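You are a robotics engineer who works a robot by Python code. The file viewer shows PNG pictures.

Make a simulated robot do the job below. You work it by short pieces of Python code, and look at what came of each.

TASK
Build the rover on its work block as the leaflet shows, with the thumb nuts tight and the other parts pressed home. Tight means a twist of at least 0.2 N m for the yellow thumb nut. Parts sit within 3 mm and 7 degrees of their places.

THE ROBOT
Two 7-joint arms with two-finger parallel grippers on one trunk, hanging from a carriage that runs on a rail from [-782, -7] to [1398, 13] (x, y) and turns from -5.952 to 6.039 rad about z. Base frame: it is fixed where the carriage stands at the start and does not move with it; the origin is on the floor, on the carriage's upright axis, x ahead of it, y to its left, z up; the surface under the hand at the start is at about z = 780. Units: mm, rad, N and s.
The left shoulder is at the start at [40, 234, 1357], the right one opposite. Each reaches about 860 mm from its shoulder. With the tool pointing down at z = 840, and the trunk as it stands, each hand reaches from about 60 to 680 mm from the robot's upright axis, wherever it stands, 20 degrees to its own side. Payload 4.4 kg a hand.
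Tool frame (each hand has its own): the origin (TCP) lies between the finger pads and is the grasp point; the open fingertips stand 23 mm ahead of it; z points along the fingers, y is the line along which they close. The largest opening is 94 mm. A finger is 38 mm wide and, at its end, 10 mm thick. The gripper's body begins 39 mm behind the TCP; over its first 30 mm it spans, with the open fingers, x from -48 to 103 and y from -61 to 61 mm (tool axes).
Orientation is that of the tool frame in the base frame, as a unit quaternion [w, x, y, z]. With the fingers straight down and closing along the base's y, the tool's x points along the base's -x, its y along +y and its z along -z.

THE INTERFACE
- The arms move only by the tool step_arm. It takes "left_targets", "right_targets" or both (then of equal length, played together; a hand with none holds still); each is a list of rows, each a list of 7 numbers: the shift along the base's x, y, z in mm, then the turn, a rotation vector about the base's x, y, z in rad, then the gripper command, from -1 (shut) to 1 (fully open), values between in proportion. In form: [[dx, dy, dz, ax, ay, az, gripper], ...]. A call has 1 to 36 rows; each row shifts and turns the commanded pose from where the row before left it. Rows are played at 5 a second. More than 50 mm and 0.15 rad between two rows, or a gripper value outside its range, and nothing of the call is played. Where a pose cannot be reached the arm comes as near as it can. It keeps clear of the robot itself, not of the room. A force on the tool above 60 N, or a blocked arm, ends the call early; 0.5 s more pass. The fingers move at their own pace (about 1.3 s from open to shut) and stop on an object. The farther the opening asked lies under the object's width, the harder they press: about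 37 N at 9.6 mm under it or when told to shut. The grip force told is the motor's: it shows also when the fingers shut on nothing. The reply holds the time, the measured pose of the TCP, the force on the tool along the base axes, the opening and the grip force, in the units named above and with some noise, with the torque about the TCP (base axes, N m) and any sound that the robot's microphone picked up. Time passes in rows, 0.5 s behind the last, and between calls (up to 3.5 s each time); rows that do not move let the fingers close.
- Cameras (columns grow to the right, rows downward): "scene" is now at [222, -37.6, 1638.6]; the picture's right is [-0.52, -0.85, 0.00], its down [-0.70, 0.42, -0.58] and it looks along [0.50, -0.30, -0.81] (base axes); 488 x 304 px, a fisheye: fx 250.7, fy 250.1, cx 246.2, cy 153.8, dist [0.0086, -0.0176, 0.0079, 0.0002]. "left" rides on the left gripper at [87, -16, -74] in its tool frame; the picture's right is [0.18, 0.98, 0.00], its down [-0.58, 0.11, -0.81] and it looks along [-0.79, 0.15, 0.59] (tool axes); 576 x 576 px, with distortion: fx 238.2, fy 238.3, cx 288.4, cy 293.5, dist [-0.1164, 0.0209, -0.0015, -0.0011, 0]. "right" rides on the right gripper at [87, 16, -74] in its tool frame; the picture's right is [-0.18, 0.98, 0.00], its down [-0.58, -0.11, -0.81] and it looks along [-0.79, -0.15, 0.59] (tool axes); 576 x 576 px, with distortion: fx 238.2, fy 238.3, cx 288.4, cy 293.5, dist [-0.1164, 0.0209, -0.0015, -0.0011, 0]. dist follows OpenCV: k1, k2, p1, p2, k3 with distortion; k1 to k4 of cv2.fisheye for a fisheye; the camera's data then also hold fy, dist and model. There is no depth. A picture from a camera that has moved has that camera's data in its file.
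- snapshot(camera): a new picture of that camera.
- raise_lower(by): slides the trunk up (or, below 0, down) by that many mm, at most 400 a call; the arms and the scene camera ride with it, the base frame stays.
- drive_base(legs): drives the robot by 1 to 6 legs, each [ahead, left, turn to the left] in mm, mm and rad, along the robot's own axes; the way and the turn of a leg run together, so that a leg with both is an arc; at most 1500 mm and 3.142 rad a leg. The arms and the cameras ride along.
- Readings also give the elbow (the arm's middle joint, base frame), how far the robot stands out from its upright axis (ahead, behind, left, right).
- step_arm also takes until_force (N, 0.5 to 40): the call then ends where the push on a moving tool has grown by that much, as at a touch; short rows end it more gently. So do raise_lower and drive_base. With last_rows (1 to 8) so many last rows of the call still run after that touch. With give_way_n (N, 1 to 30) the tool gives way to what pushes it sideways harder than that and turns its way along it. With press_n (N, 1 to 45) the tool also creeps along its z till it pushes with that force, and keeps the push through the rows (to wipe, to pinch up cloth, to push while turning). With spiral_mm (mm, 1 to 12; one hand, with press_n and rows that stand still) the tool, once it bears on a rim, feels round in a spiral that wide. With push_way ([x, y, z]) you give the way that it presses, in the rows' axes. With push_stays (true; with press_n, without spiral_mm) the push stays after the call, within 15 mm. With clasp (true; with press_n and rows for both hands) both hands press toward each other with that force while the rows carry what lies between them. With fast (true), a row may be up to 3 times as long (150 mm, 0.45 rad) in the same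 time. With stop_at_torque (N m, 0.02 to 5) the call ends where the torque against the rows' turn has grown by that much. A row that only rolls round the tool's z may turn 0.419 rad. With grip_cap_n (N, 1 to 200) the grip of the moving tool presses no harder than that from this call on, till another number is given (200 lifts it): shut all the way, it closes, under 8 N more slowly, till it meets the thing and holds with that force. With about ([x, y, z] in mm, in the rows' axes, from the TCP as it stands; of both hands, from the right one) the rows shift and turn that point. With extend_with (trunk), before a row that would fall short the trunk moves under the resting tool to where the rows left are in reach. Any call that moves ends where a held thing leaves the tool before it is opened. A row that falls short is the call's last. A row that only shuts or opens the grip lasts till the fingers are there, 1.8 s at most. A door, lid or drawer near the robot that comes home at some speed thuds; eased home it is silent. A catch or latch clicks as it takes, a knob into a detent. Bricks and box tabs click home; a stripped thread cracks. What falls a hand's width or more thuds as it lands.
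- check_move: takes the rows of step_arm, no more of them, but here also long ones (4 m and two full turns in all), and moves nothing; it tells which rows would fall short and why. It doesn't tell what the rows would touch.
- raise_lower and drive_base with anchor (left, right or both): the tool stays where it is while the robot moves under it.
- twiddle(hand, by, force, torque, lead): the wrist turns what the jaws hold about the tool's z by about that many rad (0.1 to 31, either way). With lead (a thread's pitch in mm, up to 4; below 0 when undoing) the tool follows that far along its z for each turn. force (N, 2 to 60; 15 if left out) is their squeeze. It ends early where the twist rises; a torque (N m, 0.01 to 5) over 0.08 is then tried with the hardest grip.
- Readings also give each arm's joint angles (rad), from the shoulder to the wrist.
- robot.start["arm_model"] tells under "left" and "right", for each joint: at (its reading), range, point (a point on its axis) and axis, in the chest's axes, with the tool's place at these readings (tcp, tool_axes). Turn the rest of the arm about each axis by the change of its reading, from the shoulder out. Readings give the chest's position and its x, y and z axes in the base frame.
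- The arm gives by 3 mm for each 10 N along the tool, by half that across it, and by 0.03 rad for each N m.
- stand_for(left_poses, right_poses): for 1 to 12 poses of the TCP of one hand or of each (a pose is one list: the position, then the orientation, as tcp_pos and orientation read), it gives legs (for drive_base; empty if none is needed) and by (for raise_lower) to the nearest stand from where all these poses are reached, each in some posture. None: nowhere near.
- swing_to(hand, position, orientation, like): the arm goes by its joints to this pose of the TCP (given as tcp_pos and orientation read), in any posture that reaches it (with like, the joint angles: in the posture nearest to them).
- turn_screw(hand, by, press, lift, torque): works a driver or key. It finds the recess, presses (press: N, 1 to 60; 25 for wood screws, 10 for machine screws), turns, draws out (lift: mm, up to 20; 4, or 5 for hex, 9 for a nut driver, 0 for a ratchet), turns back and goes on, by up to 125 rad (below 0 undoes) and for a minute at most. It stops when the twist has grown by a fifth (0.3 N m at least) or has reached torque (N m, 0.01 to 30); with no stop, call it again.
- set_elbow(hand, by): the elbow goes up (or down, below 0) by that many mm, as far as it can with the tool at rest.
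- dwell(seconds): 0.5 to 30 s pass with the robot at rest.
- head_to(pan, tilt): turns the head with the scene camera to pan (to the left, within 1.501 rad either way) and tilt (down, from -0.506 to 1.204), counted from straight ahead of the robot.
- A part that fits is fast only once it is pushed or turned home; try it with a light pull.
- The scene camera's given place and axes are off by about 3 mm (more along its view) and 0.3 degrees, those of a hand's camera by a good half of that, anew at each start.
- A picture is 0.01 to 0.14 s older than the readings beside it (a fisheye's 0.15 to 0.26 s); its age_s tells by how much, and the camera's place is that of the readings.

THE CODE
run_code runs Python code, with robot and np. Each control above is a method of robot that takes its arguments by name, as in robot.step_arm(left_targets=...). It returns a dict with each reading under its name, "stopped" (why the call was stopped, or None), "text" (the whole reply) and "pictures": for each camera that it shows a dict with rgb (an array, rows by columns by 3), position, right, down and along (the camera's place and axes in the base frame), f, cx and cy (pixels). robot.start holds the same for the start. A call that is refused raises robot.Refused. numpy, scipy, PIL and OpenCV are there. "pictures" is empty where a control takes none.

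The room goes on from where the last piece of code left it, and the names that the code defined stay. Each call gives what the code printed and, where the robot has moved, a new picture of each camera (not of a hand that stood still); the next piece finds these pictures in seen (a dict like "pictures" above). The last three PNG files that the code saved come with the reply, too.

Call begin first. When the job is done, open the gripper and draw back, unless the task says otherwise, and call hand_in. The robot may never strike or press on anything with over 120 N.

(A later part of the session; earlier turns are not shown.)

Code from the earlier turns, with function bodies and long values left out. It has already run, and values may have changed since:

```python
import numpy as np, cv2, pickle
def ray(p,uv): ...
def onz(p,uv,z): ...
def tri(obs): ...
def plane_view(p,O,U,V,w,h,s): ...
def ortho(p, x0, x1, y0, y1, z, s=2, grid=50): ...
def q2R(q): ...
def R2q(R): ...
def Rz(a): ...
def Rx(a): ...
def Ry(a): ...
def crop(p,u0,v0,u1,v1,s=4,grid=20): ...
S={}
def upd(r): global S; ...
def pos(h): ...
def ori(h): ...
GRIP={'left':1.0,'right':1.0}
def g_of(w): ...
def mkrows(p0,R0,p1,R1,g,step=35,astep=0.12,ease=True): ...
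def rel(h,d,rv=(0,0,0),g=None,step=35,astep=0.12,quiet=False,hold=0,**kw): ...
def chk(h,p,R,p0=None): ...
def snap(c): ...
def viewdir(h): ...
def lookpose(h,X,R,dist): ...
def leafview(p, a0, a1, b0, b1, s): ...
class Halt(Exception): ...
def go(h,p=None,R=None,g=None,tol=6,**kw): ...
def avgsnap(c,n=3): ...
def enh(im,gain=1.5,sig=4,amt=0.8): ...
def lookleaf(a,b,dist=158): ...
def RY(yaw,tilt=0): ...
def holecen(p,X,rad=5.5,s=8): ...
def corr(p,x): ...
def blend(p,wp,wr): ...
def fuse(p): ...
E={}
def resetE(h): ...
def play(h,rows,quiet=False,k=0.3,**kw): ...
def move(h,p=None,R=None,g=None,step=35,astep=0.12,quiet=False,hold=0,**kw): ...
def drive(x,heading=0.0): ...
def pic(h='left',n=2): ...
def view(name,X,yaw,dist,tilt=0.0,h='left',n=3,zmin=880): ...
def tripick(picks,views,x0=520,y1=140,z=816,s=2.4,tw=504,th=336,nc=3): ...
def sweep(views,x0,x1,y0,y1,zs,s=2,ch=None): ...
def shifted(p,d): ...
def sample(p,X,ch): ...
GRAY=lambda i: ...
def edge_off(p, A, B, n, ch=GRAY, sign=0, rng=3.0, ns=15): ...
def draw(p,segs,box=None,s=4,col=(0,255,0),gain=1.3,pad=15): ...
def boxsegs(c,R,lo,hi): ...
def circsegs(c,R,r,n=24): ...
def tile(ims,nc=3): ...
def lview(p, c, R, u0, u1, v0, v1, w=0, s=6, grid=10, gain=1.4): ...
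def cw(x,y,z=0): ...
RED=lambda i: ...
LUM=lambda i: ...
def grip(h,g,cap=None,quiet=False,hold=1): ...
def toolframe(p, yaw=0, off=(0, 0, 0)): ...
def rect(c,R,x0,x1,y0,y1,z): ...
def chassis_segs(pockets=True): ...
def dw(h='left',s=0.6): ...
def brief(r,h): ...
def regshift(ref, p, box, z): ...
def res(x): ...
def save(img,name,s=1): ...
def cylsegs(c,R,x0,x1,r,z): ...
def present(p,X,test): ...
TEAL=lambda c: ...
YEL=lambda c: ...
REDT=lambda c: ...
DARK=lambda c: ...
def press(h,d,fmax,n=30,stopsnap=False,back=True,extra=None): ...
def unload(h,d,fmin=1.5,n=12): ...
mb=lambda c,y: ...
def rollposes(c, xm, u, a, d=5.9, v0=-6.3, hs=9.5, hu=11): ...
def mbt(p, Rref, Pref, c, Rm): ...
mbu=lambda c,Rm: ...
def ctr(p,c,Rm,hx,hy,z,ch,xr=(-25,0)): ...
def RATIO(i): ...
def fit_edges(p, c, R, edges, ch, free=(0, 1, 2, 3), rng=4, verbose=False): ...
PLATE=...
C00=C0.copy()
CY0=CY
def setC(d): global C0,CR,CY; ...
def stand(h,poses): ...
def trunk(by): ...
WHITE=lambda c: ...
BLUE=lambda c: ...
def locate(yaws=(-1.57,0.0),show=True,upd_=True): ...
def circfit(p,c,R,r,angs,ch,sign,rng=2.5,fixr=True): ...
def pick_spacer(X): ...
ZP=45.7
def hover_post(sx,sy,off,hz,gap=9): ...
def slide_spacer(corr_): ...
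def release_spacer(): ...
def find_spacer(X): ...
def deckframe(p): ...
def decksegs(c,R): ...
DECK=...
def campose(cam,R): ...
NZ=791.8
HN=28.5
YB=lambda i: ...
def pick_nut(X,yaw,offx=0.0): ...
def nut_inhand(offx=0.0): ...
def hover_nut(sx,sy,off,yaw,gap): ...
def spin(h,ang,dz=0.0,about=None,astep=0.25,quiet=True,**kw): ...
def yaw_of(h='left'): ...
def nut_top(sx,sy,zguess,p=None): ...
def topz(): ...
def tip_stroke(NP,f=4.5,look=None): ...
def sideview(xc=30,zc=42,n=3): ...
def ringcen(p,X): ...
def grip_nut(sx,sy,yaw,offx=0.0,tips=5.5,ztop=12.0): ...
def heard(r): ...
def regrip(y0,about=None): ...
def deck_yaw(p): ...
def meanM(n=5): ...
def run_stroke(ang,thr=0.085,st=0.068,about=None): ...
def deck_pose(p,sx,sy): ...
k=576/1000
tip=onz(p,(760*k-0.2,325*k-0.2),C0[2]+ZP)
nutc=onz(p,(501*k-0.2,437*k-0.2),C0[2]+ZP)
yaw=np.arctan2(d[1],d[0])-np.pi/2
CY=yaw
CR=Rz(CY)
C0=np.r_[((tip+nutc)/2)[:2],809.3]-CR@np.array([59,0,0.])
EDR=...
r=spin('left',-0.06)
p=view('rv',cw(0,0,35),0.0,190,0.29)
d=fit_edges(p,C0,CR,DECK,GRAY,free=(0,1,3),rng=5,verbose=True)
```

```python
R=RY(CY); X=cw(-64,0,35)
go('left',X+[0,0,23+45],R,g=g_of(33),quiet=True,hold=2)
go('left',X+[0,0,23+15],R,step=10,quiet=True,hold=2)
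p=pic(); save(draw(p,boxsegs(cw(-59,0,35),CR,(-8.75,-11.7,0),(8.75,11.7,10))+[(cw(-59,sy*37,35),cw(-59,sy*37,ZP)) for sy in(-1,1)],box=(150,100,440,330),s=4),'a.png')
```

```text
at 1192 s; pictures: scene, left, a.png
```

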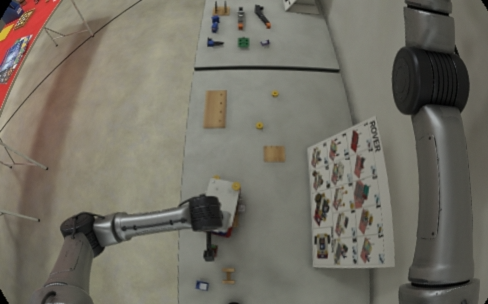

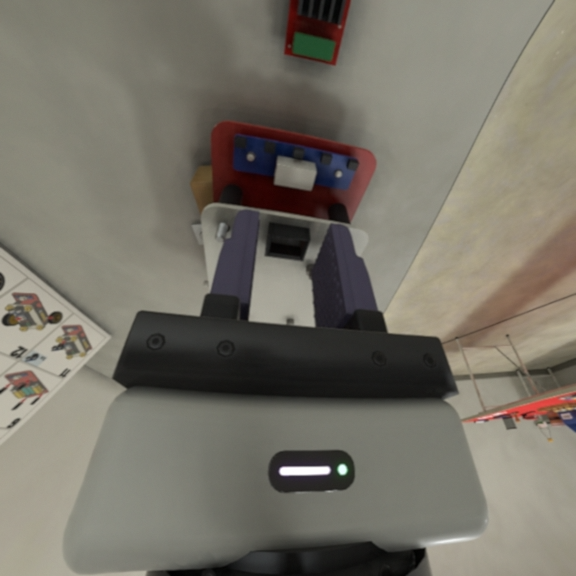

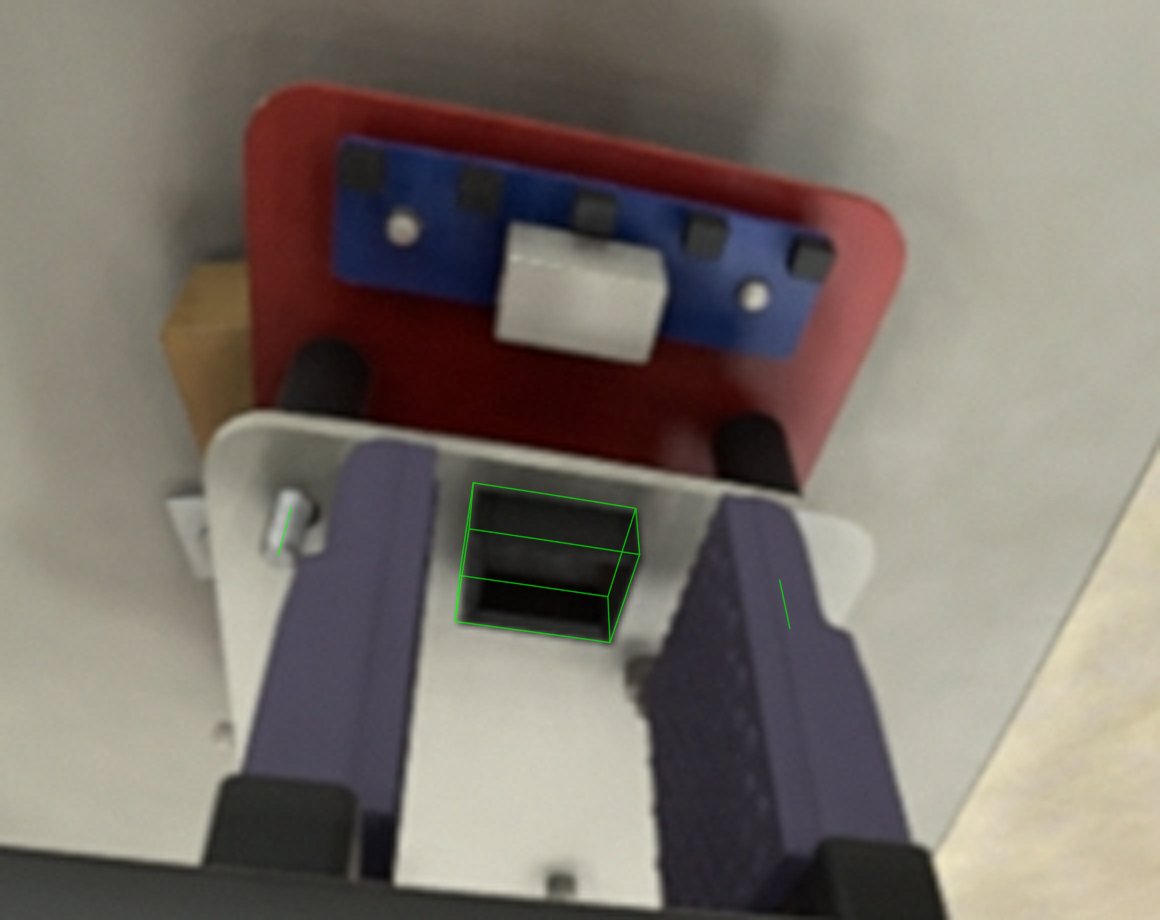

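```python
r=rel('left',[0,0,-12],step=3,quiet=True,until_force=4,hold=1); assert not r.get('stopped')
grip('left',-1,cap=25,hold=2)
p=pic(); d=fit_edges(p,C0,CR,PLATE,RATIO,free=(0,1,3),rng=4,verbose=True); setC(d)
def slide_to(Ct,yt,n=10):
    global C0,CR,CY
    p0,R0=E['left']; l=CR.T@(p0-C0); dy=yt-CY; Ct=np.r_[Ct[:2],C0[2]]; rows=[]; q0=p0
    for i in range(1,n+1):
        q=C0+(Ct-C0)*i/n+Rz(CY+dy*i/n)@l; rows.append([*map(float,q-q0),0,0,dy/n,GRIP['left']]); q0=q
    r=play('left',rows+[[0,0,0,0,0,0,GRIP['left']]]*2,until_force=8)
    C0=Ct; CY=yt; CR=Rz(CY); return r
slide_to((C0[:2]+C00[:2])/2,(CY+CY0)/2)
p=pic(); d=fit_edges(p,C0,CR,PLATE,RATIO,free=(0,1,3),rng=5,verbose=True); setC(d)
save(draw(p,[(cw(x0,y0,z),cw(x1,y1,z)) for x0,y0,x1,y1,z,*_ in PLATE[:3]+PLATE[5:]],box=(150,60,440,290),s=4),'a.png')
```

```text
t=1196 pos [590.2, 95.6, 870.4] F [-1.1, 0.3, 0.0] M [-0.01, -0.02, -0.01] w 23.1 gf 21.8
  fit [1.31 0.19 0.  ] yaw 0.0004 res [ 0.1 -0.   0.   1.4 -0.   0.1  0.2  0.6  0.1  0.2  0.3]
chassis [652.453  82.016 809.3  ] yaw -0.1987 from start [10.153 11.216]
t=1198 pos [583.9, 84.0, 869.7] F [0.4, 0.2, -0.4] M [0.03, -0.03, 0.03] w 23.1 gf 21.4
  fit [-0.32  1.55  0.  ] yaw -0.0098 res [-0.1  0.1  0.3  1.7  1.8  0.4  0.4 -0.3  0.1  0.1  0. ]
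chassis [647.205  77.981 809.3  ] yaw -0.1044 from start [4.905 7.181]
at 1198 s; pictures: scene, left, a.png
```

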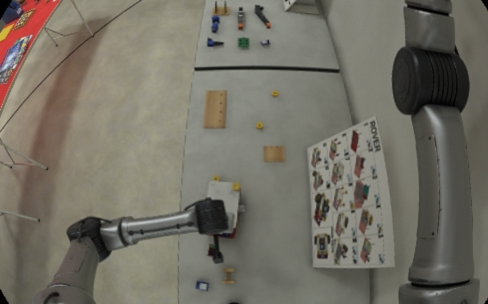

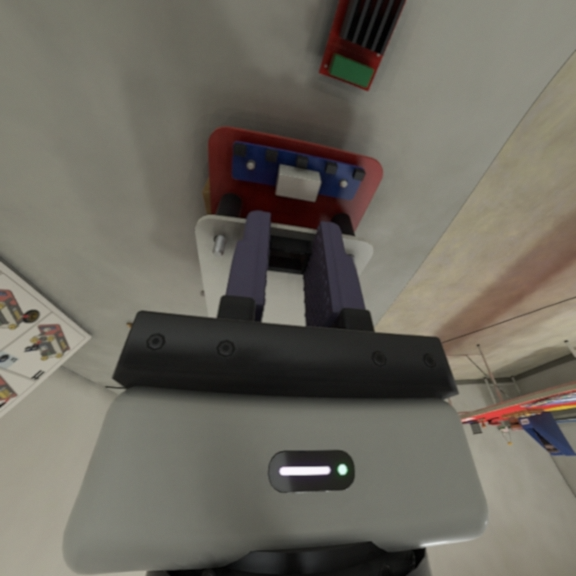

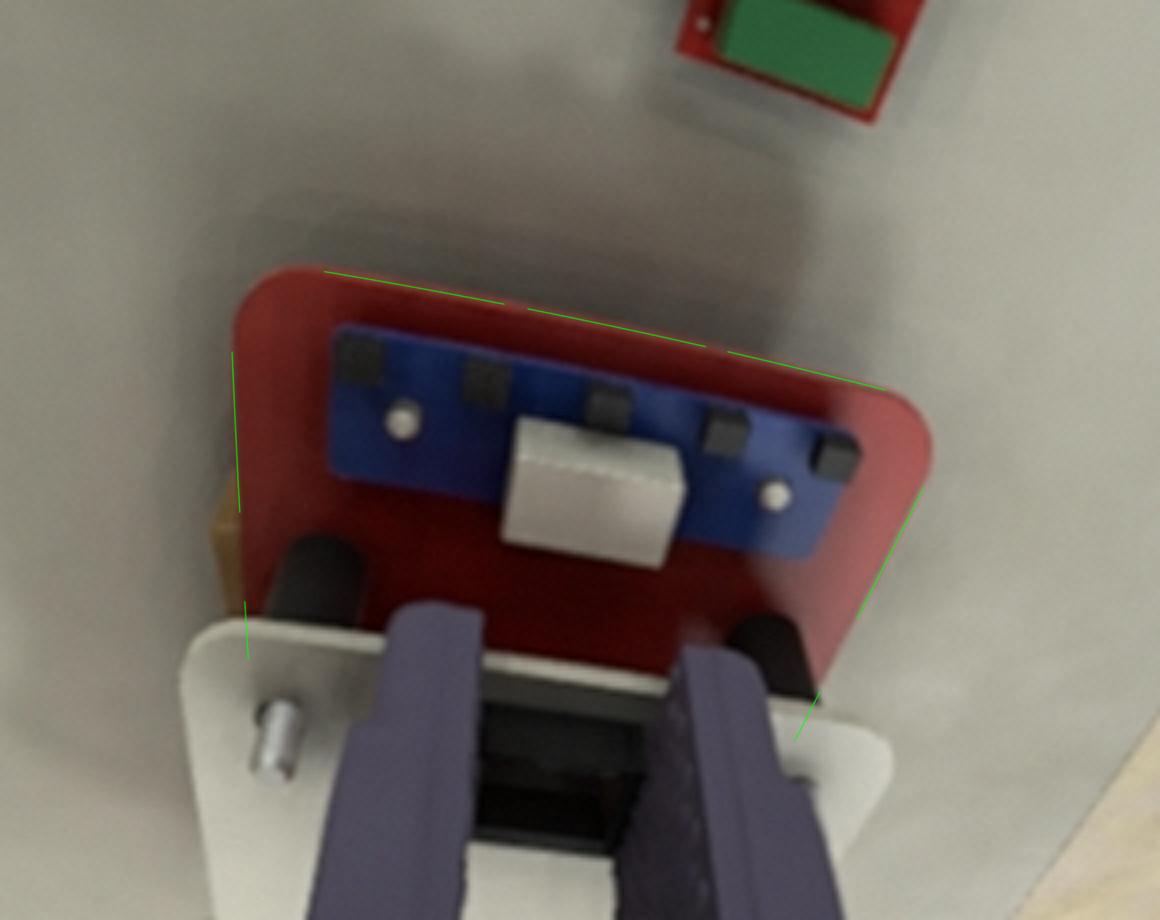

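```python
PLF=PLATE[:3]+[PLATE[i] for i in(5,6,8,9)]
slide_to(C00,CY0)
p=pic(); d=fit_edges(p,C0,CR,PLF,RATIO,free=(0,1,3),rng=5,verbose=True); setC(d)
grip('left',g_of(32),quiet=True,hold=2)
rel('left',[0,0,30],step=8,quiet=True)
p=view('rv',cw(-25,0,35),0.0,200,0.29)
d=fit_edges(p,C0,CR,DECK,GRAY,free=(0,1,3),rng=5,verbose=True)
d2=fit_edges(p,C0,CR,PLF,RATIO,free=(0,1,3),rng=5,verbose=True)
save(lview(p,C0,CR,-130,130,-100,100,35,5,20,1.2),'a.png')
```

```text
t=1201 pos [577.8, 68.3, 869.7] F [0.2, 0.8, 1.3] M [-0.04, -0.05, 0.03] w 23.1 gf 21.8
  fit [-0.33 -0.73  0.  ] yaw -0.0037 res [-0.   0.1 -0.   0.5  0.4  0.3  0.4]
chassis [641.976  70.063 809.3  ] yaw 0.0058 from start [-0.324 -0.737]
  fit [-0.75  0.66  0.  ] yaw 0.0105 res [ 0.3  0.1  0.3  0.1 -0.   2.2 -0.1  2.2]
  fit [ 0.48 -1.81  0.  ] yaw -0.0250 res [0.  0.3 0.3 0.6 0.5]
at 1205 s; pictures: scene, left, a.png
```

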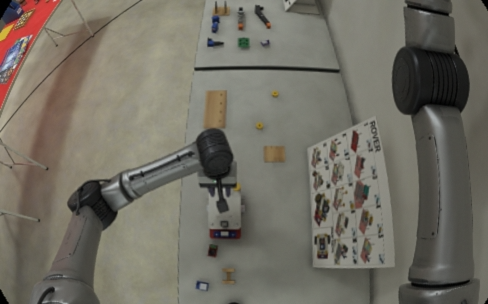

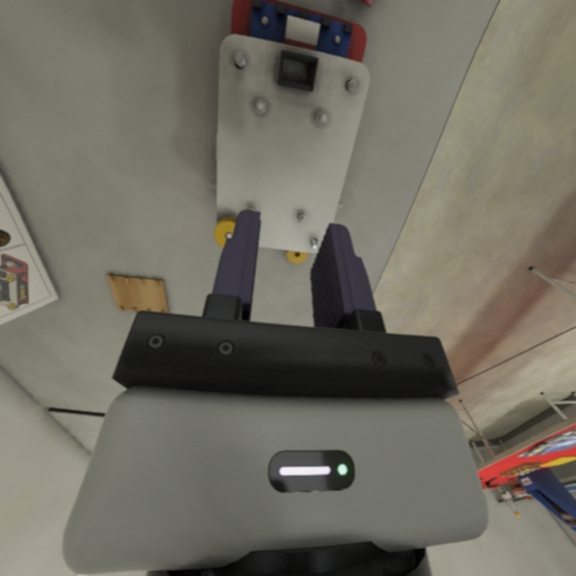

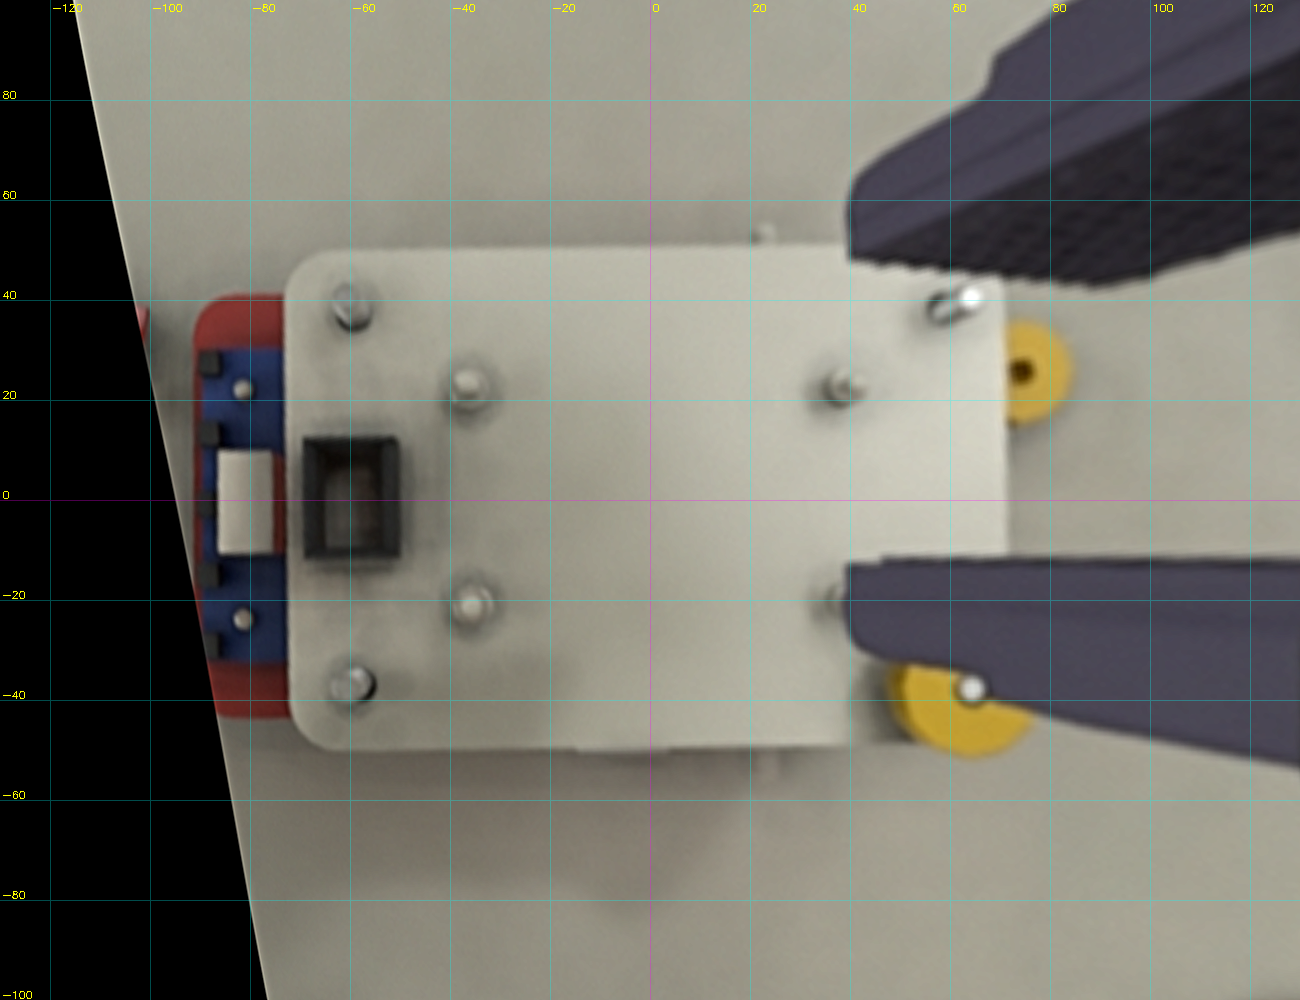

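```python
setC([-0.5,0.5,0,0.005])
def clearance(sx,sy,yaw,offx,w=31,tips=5.5):
    R=RY(yaw); N=np.array([59*sx,37*sy]); ux=(CR.T@R[:,0])[:2]; uy=(CR.T@R[:,1])[:2]; T=N-ux*offx
    obs=[((x,y),2.0 if tips>5.3 else 4.0) for x in(-36,40) for y in(-21,21)]
    obs+=[((x,y),0) for x in np.linspace(-67.75,-50.25,8) for y in(-11.7,11.7)]
    m=99
    for P,r in obs:
        q=np.array(P)-T; u=abs(q@ux)-19; v=abs(q@uy); v=max(11.5-v,v-(w/2+10))
        m=min(m,(np.hypot(max(u,0),max(v,0)) if max(u,v)>0 else max(u,v))-r)
    return m
def window(sx,sy,offx,mg=1.5,lo=-4.2,hi=1.6,**kw):
    ys=np.arange(lo,hi,0.02); ok=np.array([clearance(sx,sy,y,offx,**kw)>mg for y in ys]); out=[]; s=None
    for y,o in zip(ys,ok):
        if o and s is None: s=y
        if not o and s is not None: out.append((round(s,2),round(y-0.02,2))); s=None
    if s is not None: out.append((round(s,2),round(ys[-1],2)))
    return out
for sx in(-1,1):
    for sy in(-1,1): print(sx,sy,'-12:',window(sx,sy,-12),' +12:',window(sx,sy,12))
R=RY(-np.pi); XA=np.array([742.2,105.8,NZ])
go('left',[700,105,960],RY(-1.6),g=g_of(40),quiet=True)
go('left',[754.2,105.8,900],R,quiet=True,hold=2)
go('left',[754.2,105.8,850],R,step=12,quiet=True,hold=2)
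p=pic(); print(holecen(p,XA), NZ)
save(draw(p,circsegs(XA,np.eye(3),13,24)+rect(C0,CR,40,72,10,50,35),box=(150,100,440,330),s=4),'a.png')
```

```text
chassis [641.473  70.56  809.3  ] yaw 0.0108 from start [-0.827 -0.24 ]
-1 -1 -12: [(np.float64(0.68), np.float64(1.6))]  +12: [(np.float64(-2.46), np.float64(-1.34))]
-1 1 -12: [(np.float64(-1.78), np.float64(-0.66))]  +12: [(np.float64(-4.2), np.float64(-3.8)), (np.float64(1.36), np.float64(1.6))]
1 -1 -12: [(np.float64(-4.2), np.float64(-2.7)), (np.float64(-1.0), np.float64(-0.38)), (np.float64(1.32), np.float64(1.6))]  +12: [(np.float64(-4.14), np.float64(-3.52)), (np.float64(-1.82), np.float64(0.44))]
1 1 -12: [(np.float64(-3.56), np.float64(-1.3)), (np.float64(0.4), np.float64(1.02))]  +12: [(np.float64(-2.74), np.float64(-2.12)), (np.float64(-0.42), np.float64(1.6))]
(array([742.271, 105.599, 791.8  ]), np.float64(111.0)) 791.8
at 1213 s; pictures: scene, left, a.png
```

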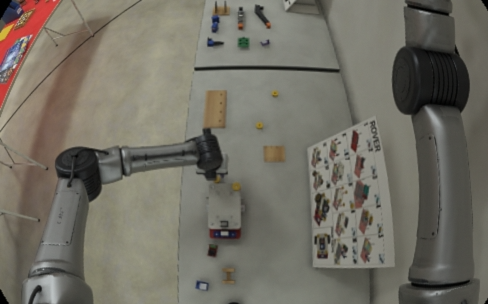

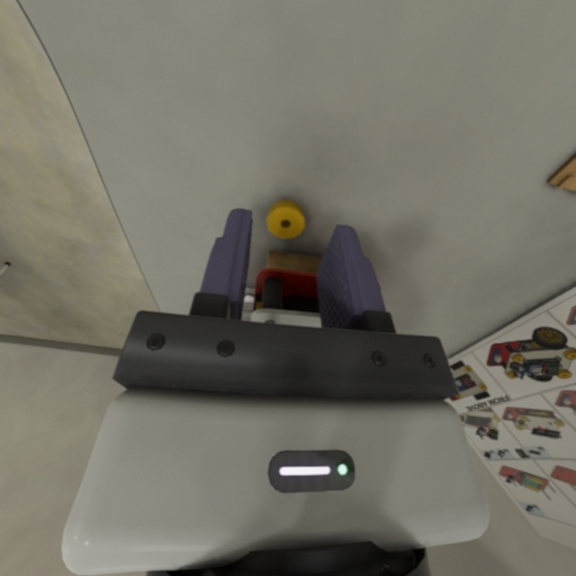

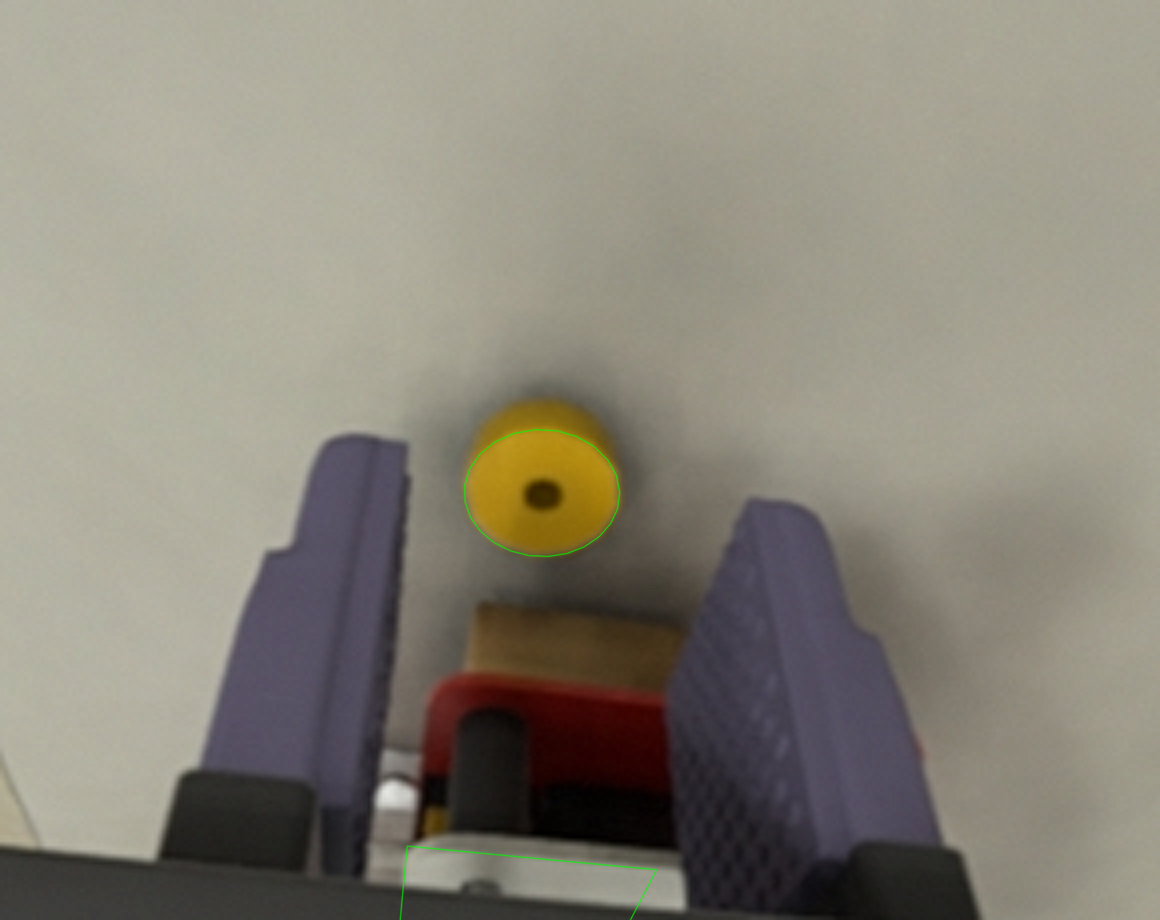

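```python
R=RY(-np.pi+0.15); G=np.array([742.25,105.7,0])+R[:,0]*12.5
go('left',[G[0],G[1],830],R,step=8,until_force=4,quiet=True)
go('left',[G[0],G[1],780+HN],R,step=4,until_force=3,quiet=False)
grip('left',-1,cap=20); assert 22<S['left_width']<28
rel('left',[0,0,30],step=8,hold=1,quiet=True)
rel('left',[0,0,50],step=20,hold=2,quiet=True)
off,im=nut_inhand(-12.5); save(im,'a.png')
```

```text
t=1217 pos [753.9, 108.6, 807.3] F [-0.1, 0.1, 0.1] M [0.02, -0.01, 0.02] w 40.2 gf 0.1
t=1218 pos [753.9, 108.5, 807.2] F [0.0, -0.5, -0.5] M [0.02, -0.01, 0.0] w 24.7 gf 17.3
nut hole in hand [  0.039 -12.067  11.8  ]
at 1221 s; pictures: scene, left, a.png
```

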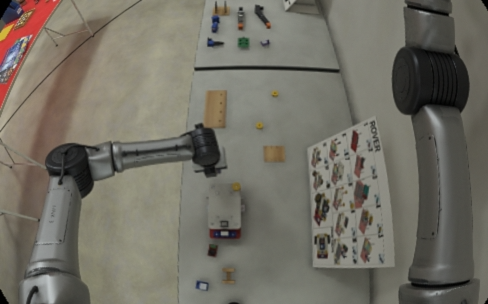

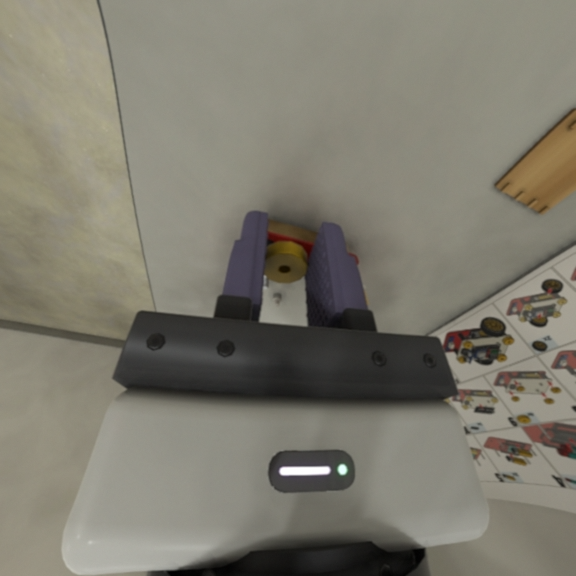

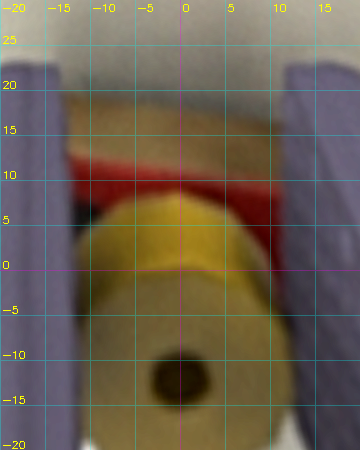

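```python
rel('left',[0,0,50],quiet=True)
go('left',[660,110,940],RY(-1.9),quiet=True)
p,im=hover_nut(-1,1,off,-0.75,26)
save(tile([im,draw(p,[(cw(-59,37,35),cw(-59,37,ZP))]+circsegs(cw(-59,37,ZP),CR,2.5,12)+boxsegs(cw(-59,0,35),CR,(-8.75,-11.7,0),(8.75,11.7,10)),box=(200,130,380,310),s=5)],2),'a.png')
```

```text
bore is at [-0.17  0.1  26.96]
at 1228 s; pictures: scene, left, a.png
```

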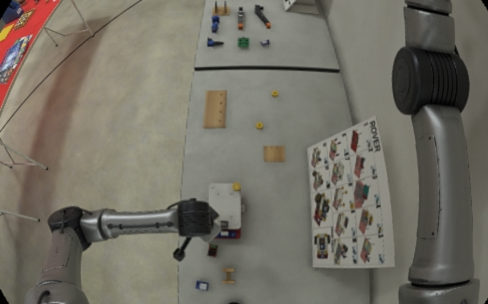

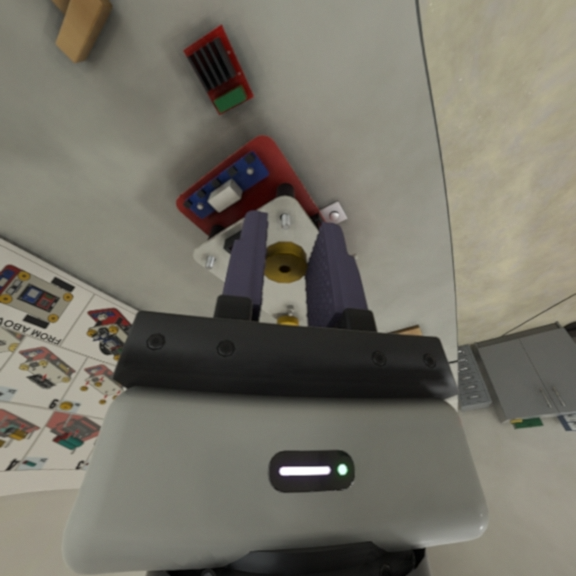

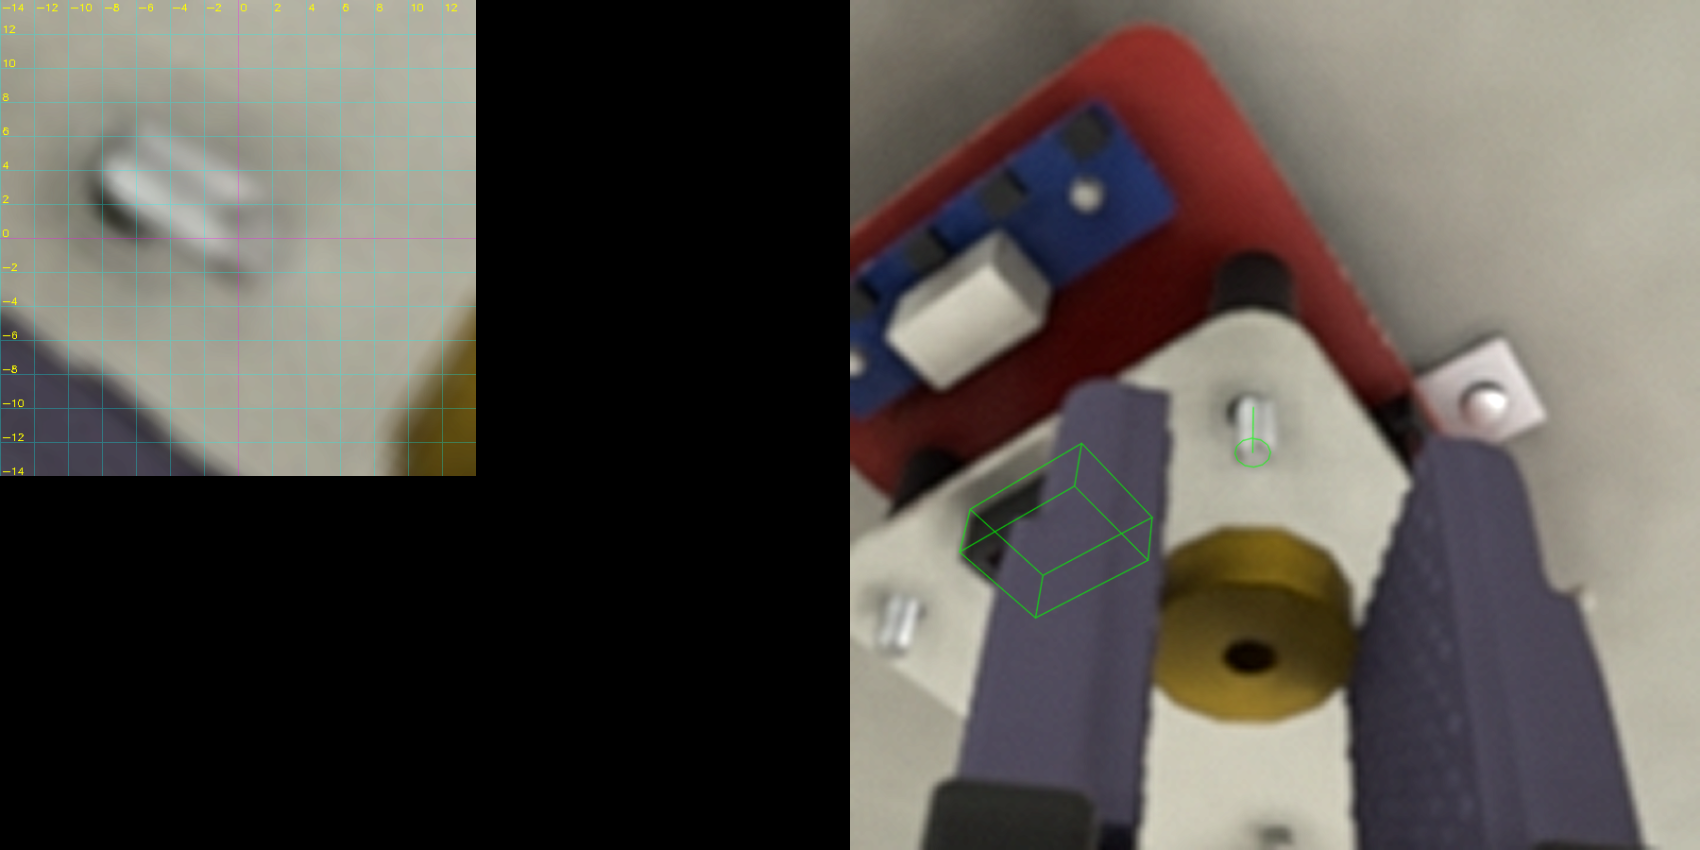

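```python
rel('left',[0.4,0.3,0],quiet=True)
rel('left',[0,0,-23.5],step=5,until_force=3,quiet=True,hold=2)
def nutb(): return pos('left')[2]-HN-C0[2]-35
print('nut bottom over deck',nutb())
press('left',[0,0,-0.8],2.5,n=18); print('nut bottom over deck',nutb())
p=pic(); save(crop(p,220,170,360,310,s=6),'a.png')
```

```text
nut bottom over deck 12.0
885.5:0.3(1) | 885.5:0.4(0) | 884.9:-0.6(1) | 883.4:-0.6(0) | 882.4:-0.1(1) | 882.0:0.4(0) | 882.0:-1.1(1) | 880.5:0.5(1) | 878.7:0.0(1) | 877.5:0.9(0) | 877.6:-0.7(1) | 877.6:0.1(0) | 875.6:0.2(1) | 875.6:2.5(2) | 875.6:5.6(1)
t=1241 pos [573.1, 115.0, 875.6] F [-1.1, 1.0, 5.6] M [-0.01, -0.04, 0.04] w 25.0 gf 17.2
nut bottom over deck 2.800000000000068
at 1241 s; pictures: scene, left, a.png
```

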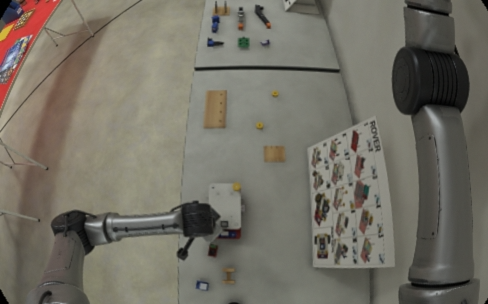

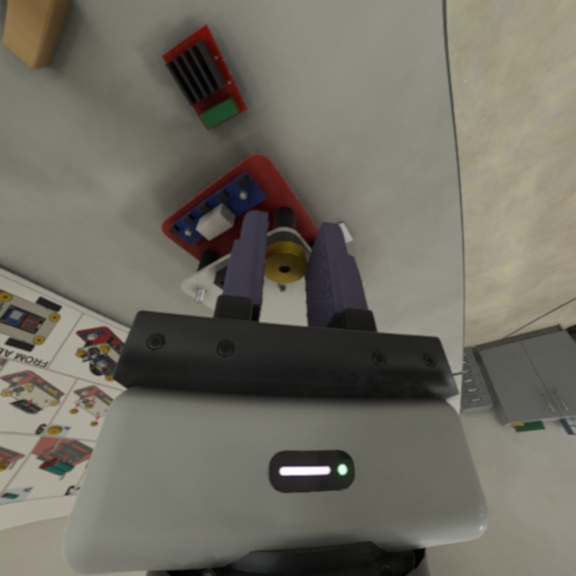

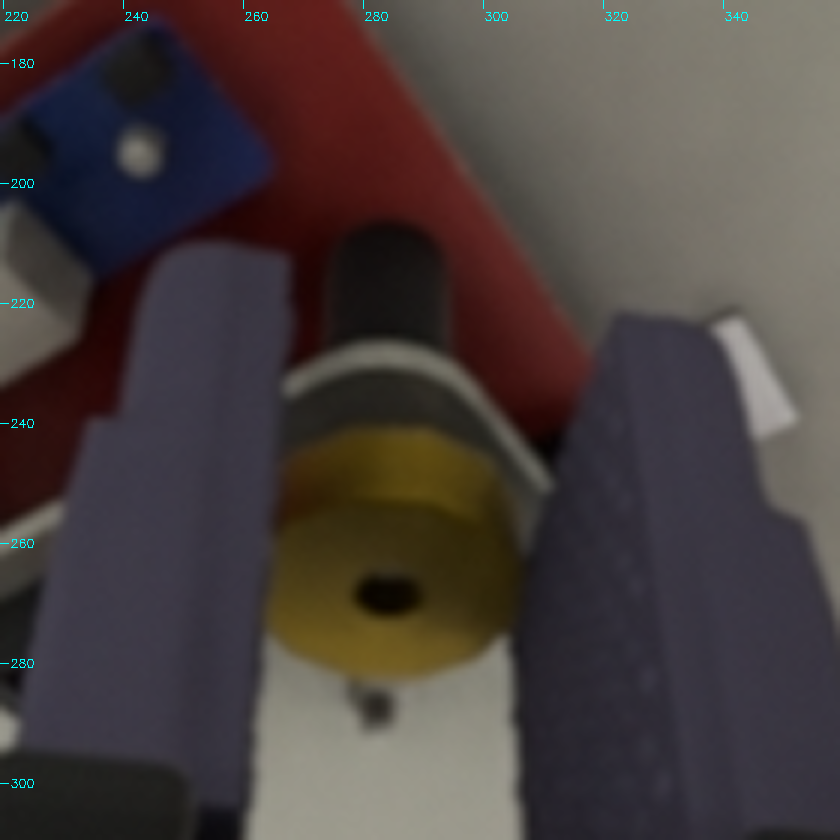

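```python
def nutxy(off,h='left'):
    p,R=E[h]; return (p+R[:,1]*off[0]+R[:,0]*off[1])[:2]
unload('left',[0,0,1],fmin=4)
N=nutxy(off); print(N,cw(-59,37))
def ostroke(N,y1,h='left',st=0.16):
    y=yaw_of(); y=y-2*np.pi if y>1.9 else y; n=int(np.ceil((y-y1)/st)); o=[]
    for i in range(n):
        r=spin(h,(y1-y)/n,dz=(y1-y)/n/6.283,about=N,astep=0.08); F=r[h+'_wrist_force']; d=pos(h)[:2]-N
        m=r[h+'_moment'][2]+(d[0]*F[1]-d[1]*F[0])/1000; o.append((round(m,2),F))
        if heard(r): print(heard(r))
    print(o)
ostroke(N,-1.7); print(nutb())
regrip(-0.75,about=N); ostroke(N,-1.7); print(nutb())
p=pic(); save(crop(p,220,170,360,310,s=6),'a.png')
print(fit_edges(p,C0,CR,DECK,GRAY,free=(0,1,3),rng=4,verbose=True))
```

```text
t=1242 pos [573.1, 115.0, 875.6] F [-0.5, -1.1, 0.5] M [-0.01, -0.02, -0.01] w 25.0 gf 17.8
[582.231 106.933] [582.076 106.92  809.3  ]
[(np.float64(0.03), [-0.2, 2.1, 0.7]), (np.float64(0.02), [-2.6, 1.3, 0.3]), (np.float64(0.03), [0.0, -0.2, -0.7]), (np.float64(0.04), [0.0, 0.1, 0.4]), (np.float64(0.0), [1.6, -0.5, -0.3]), (np.float64(0.04), [0.6, 0.1, 0.2])]
3.5
[(np.float64(0.06), [-0.9, 0.3, -0.2]), (np.float64(0.04), [1.0, 0.0, 1.4]), (np.float64(0.03), [0.6, 0.9, 0.2]), (np.float64(-0.01), [1.9, 0.1, 0.0]), (np.float64(0.01), [2.1, 0.9, -0.1]), (np.float64(0.04), [1.4, -0.1, 0.4])]
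4.100000000000023
  fit [-0.26 -0.32  0.  ] yaw 0.0091 res [-1.6  0.5 -0.1  0.5 -2.  -2.  -0.1 -0. ]
[-0.264 -0.322  0.     0.009]
at 1258 s; pictures: scene, left, a.png
```

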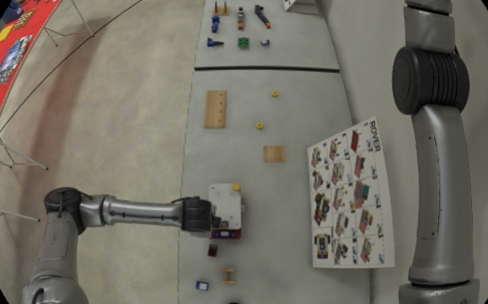

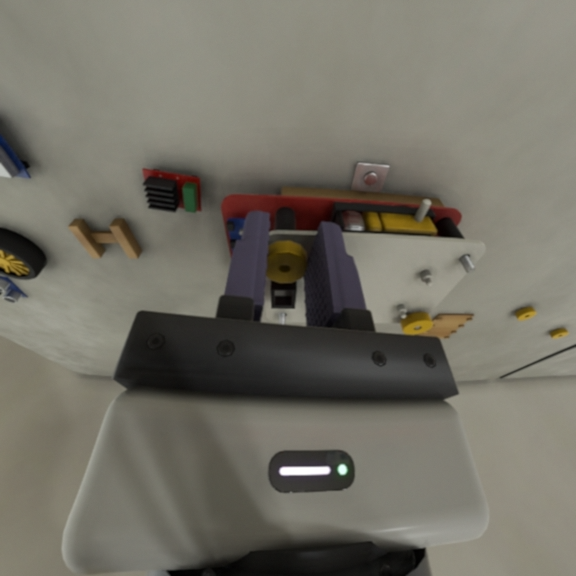

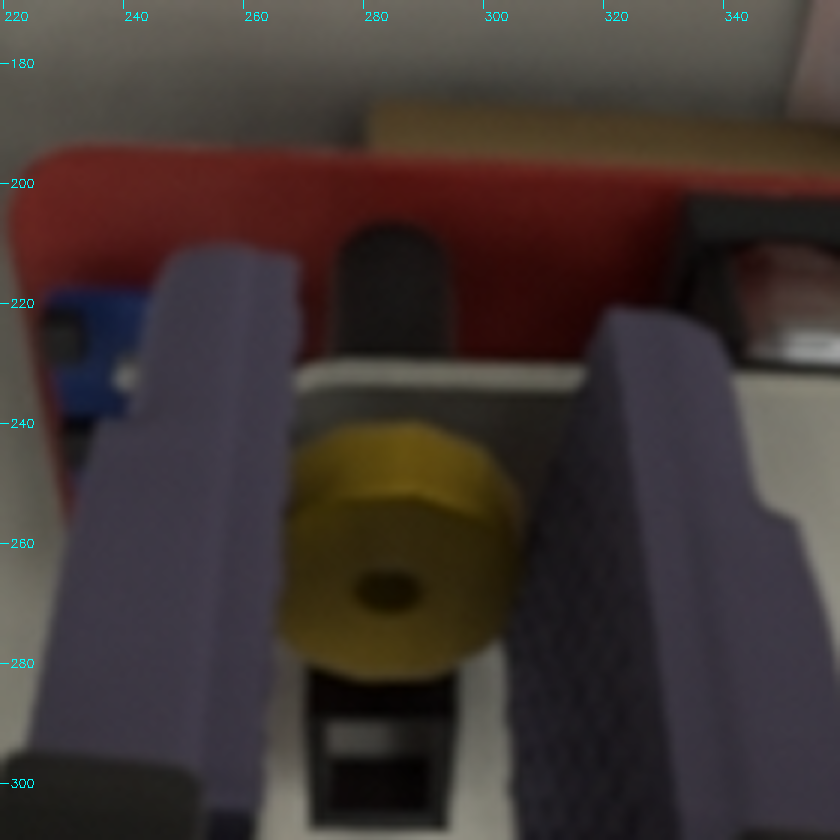

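```python
def to_tips(N):
    grip('left',g_of(30.5),quiet=True,hold=2)
    rel('left',[0,0,22-topz()],step=5,quiet=True)
    grip('left',-1,cap=20,quiet=True)
    go('left',[N[0],N[1],C0[2]+35+23+17],RY(yaw_of()),quiet=True,hold=1)
N=nutxy(off)*0.5+cw(-59,37)[:2]*0.5; print(N)
to_tips(N)
for i in range(3): tip_stroke(N)
```

```text
[582.146 106.674]
886.9:0.3(0) | 885.0:-0.4(0) | 883.9:0.3(1) | 882.6:0.5(2) | 882.5:-0.9(0) | 882.5:-0.1(1) | 882.4:3.7(0)
t=1271 pos [581.3, 107.7, 882.4] F [0.4, -0.1, 3.7] M [0.03, 0.03, 0.01] w 0.0 gf 0.7
stroke: top 15.1 -> [(np.float64(14.0), [-0.1, -3.2, 2.1], 0.05), (np.float64(14.8), [-0.3, -2.2, 3.9], -0.03)]
883.6:-0.5(1) | 883.7:-0.8(0) | 881.3:-0.4(1) | 881.3:1.0(1) | 881.1:3.3(2)
t=1285 pos [581.4, 107.3, 881.1] F [0.2, -1.8, 3.3] M [-0.03, -0.04, -0.01] w 0.0 gf 0.4
stroke: top 13.8 -> [(np.float64(13.7), [-0.2, -1.1, 7.1], -0.02), (np.float64(13.3), [-1.4, -0.1, 6.7], 0.03)]
881.7:-1.1(1) | 881.2:0.3(0) | 881.2:2.0(1) | 881.2:3.1(0)
t=1298 pos [580.6, 106.6, 881.2] F [-0.2, 0.2, 3.1] M [0.0, 0.01, -0.03] w 0.0 gf 0.6
stroke: top 13.9 -> [(np.float64(12.7), [-1.5, -0.4, 5.8], 0.01), (np.float64(12.3), [1.6, 0.3, 2.6], -0.02)]
at 1303 s; pictures: scene, left
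```

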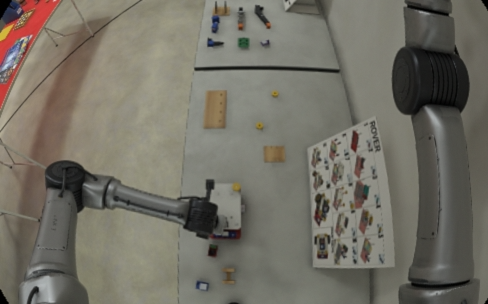

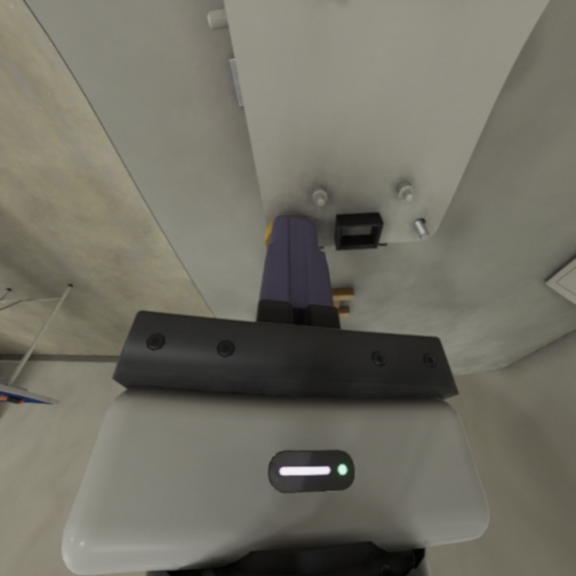

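```python
print(deck_pose(pic(),-1,1))
for i in range(2):
    tip_stroke(N); print(deck_pose(pic(),-1,1))
```

```text
[-0.6  0.4  6.5]
879.8:1.1(1) | 879.8:2.2(1)
t=1310 pos [581.0, 105.1, 879.8] F [-0.4, -0.8, 2.2] M [0.01, -0.02, -0.02] w 0.0 gf 0.5
stroke: top 12.5 -> [(np.float64(12.2), [-0.4, 2.7, 7.2], 0.02), (np.float64(12.0), [-0.1, 2.0, 3.7], 0.04)]
[-1.2 -0.6 11.9]
882.0:-0.2(0) | 880.5:-0.2(0) | 879.5:0.1(1) | 879.5:3.1(0)
t=1322 pos [582.6, 107.0, 879.5] F [-0.1, 0.2, 3.1] M [0.03, 0.05, 0.0] w 0.0 gf 1.0
stroke: top 12.2 -> [(np.float64(11.9), [-0.7, -0.6, 2.7], 0.02), (np.float64(10.7), [0.5, -2.3, 3.0], 0.02)]
[ 0.9  0.4 -0.2]
at 1328 s; pictures: scene
```

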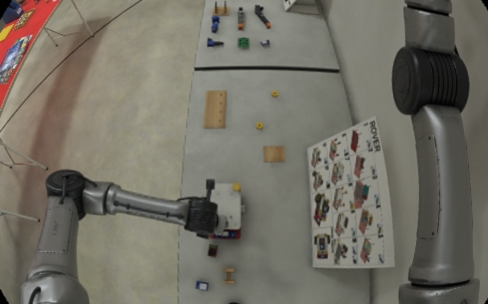

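```python
rel('left',[0,0,10],step=5,quiet=True); resetE('left')
rel('left',[0,0,60],quiet=True); spin('left',-0.8-(yaw_of() if yaw_of()<2 else yaw_of()-2*np.pi),astep=0.35)
go('left',[690,60,950],RY(-0.8),quiet=True)
drive(560); print(pos('left'),S['stands out'])
off,im=pick_nut((948.3,-45.6),-0.8,12.0); save(im,'a.png')
```

```text
base [558.9, 7.5, 0.001] None
[947.3  60.  949.2] [796.0, 94.0, 424.0, 326.0]
seen at [-0.031 -0.34   0.   ] 86.0
t=1343 pos [956.9, -54.7, 809.3] F [0.4, -0.6, -0.4] M [-0.01, 0.0, -0.01] w 24.4 gf 17.3
nut hole in hand [ 0.265 11.974 11.8  ]
at 1345 s; pictures: scene, right, left, a.png
```

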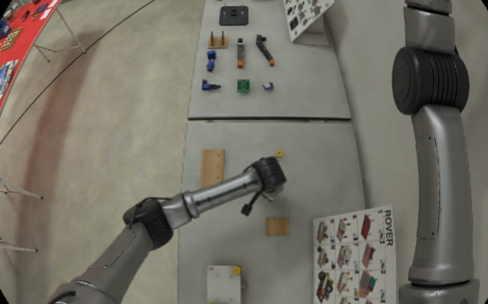

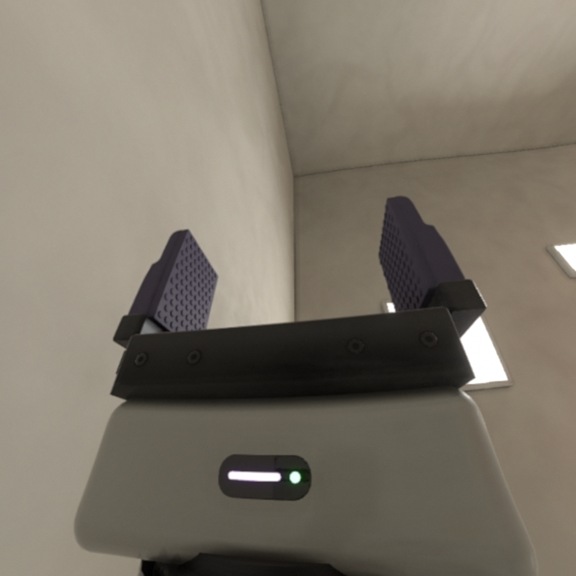

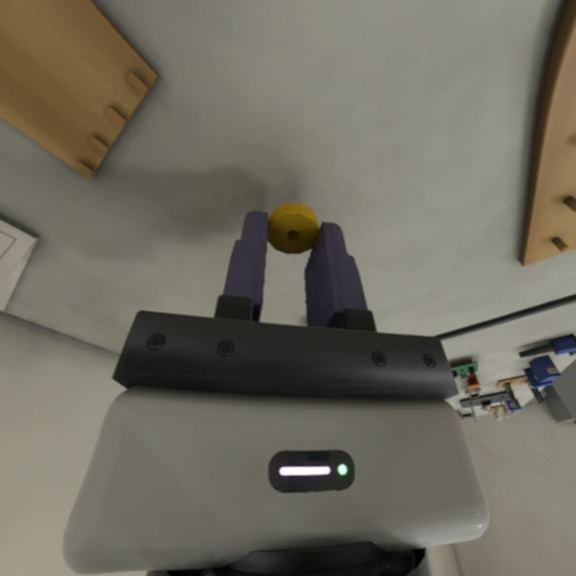

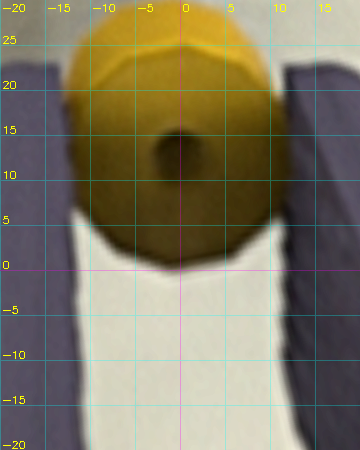

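```python
off=np.array([0.1,12.3])
go('left',[930,30,960],RY(-1.4),quiet=True)
drive(230); print(pos('left'))
p,im=hover_nut(-1,-1,off,-1.42,26)
d=fit_edges(p,C0,CR,[(x,50,x+12,50,35,0,1,-1) for x in(-40,-25,-10,5)]+[(x,-50,x+10,-50,35,0,-1,-1) for x in(-25,-10,10,30)]+[(-72.3,y,-72.3,y+10,35,-1,0,-1) for y in(-5,8)],GRAY,free=(0,1,3),rng=4,verbose=True)
save(tile([im,draw(p,[(cw(-59,-37,35),cw(-59,-37,ZP))]+circsegs(cw(-59,-37,ZP),CR,2.5,12)+boxsegs(cw(-59,0,35),CR,(-8.75,-11.7,0),(8.75,11.7,10)),box=(200,100,380,280),s=5)],2),'a.png')
```

```text
base [231.6, 5.2, 0.004] None
[601.4  29.5 960.8]
bore is at [ 0.34 -0.83 26.17]
  fit [-0.56  0.14  0.  ] yaw -0.0069 res [ 0.  -0.4 -0.2 -0.3 -0.4 -0.3 -0.1 -0.  -0.   0. ]
at 1352 s; pictures: scene, right, left, a.png
```

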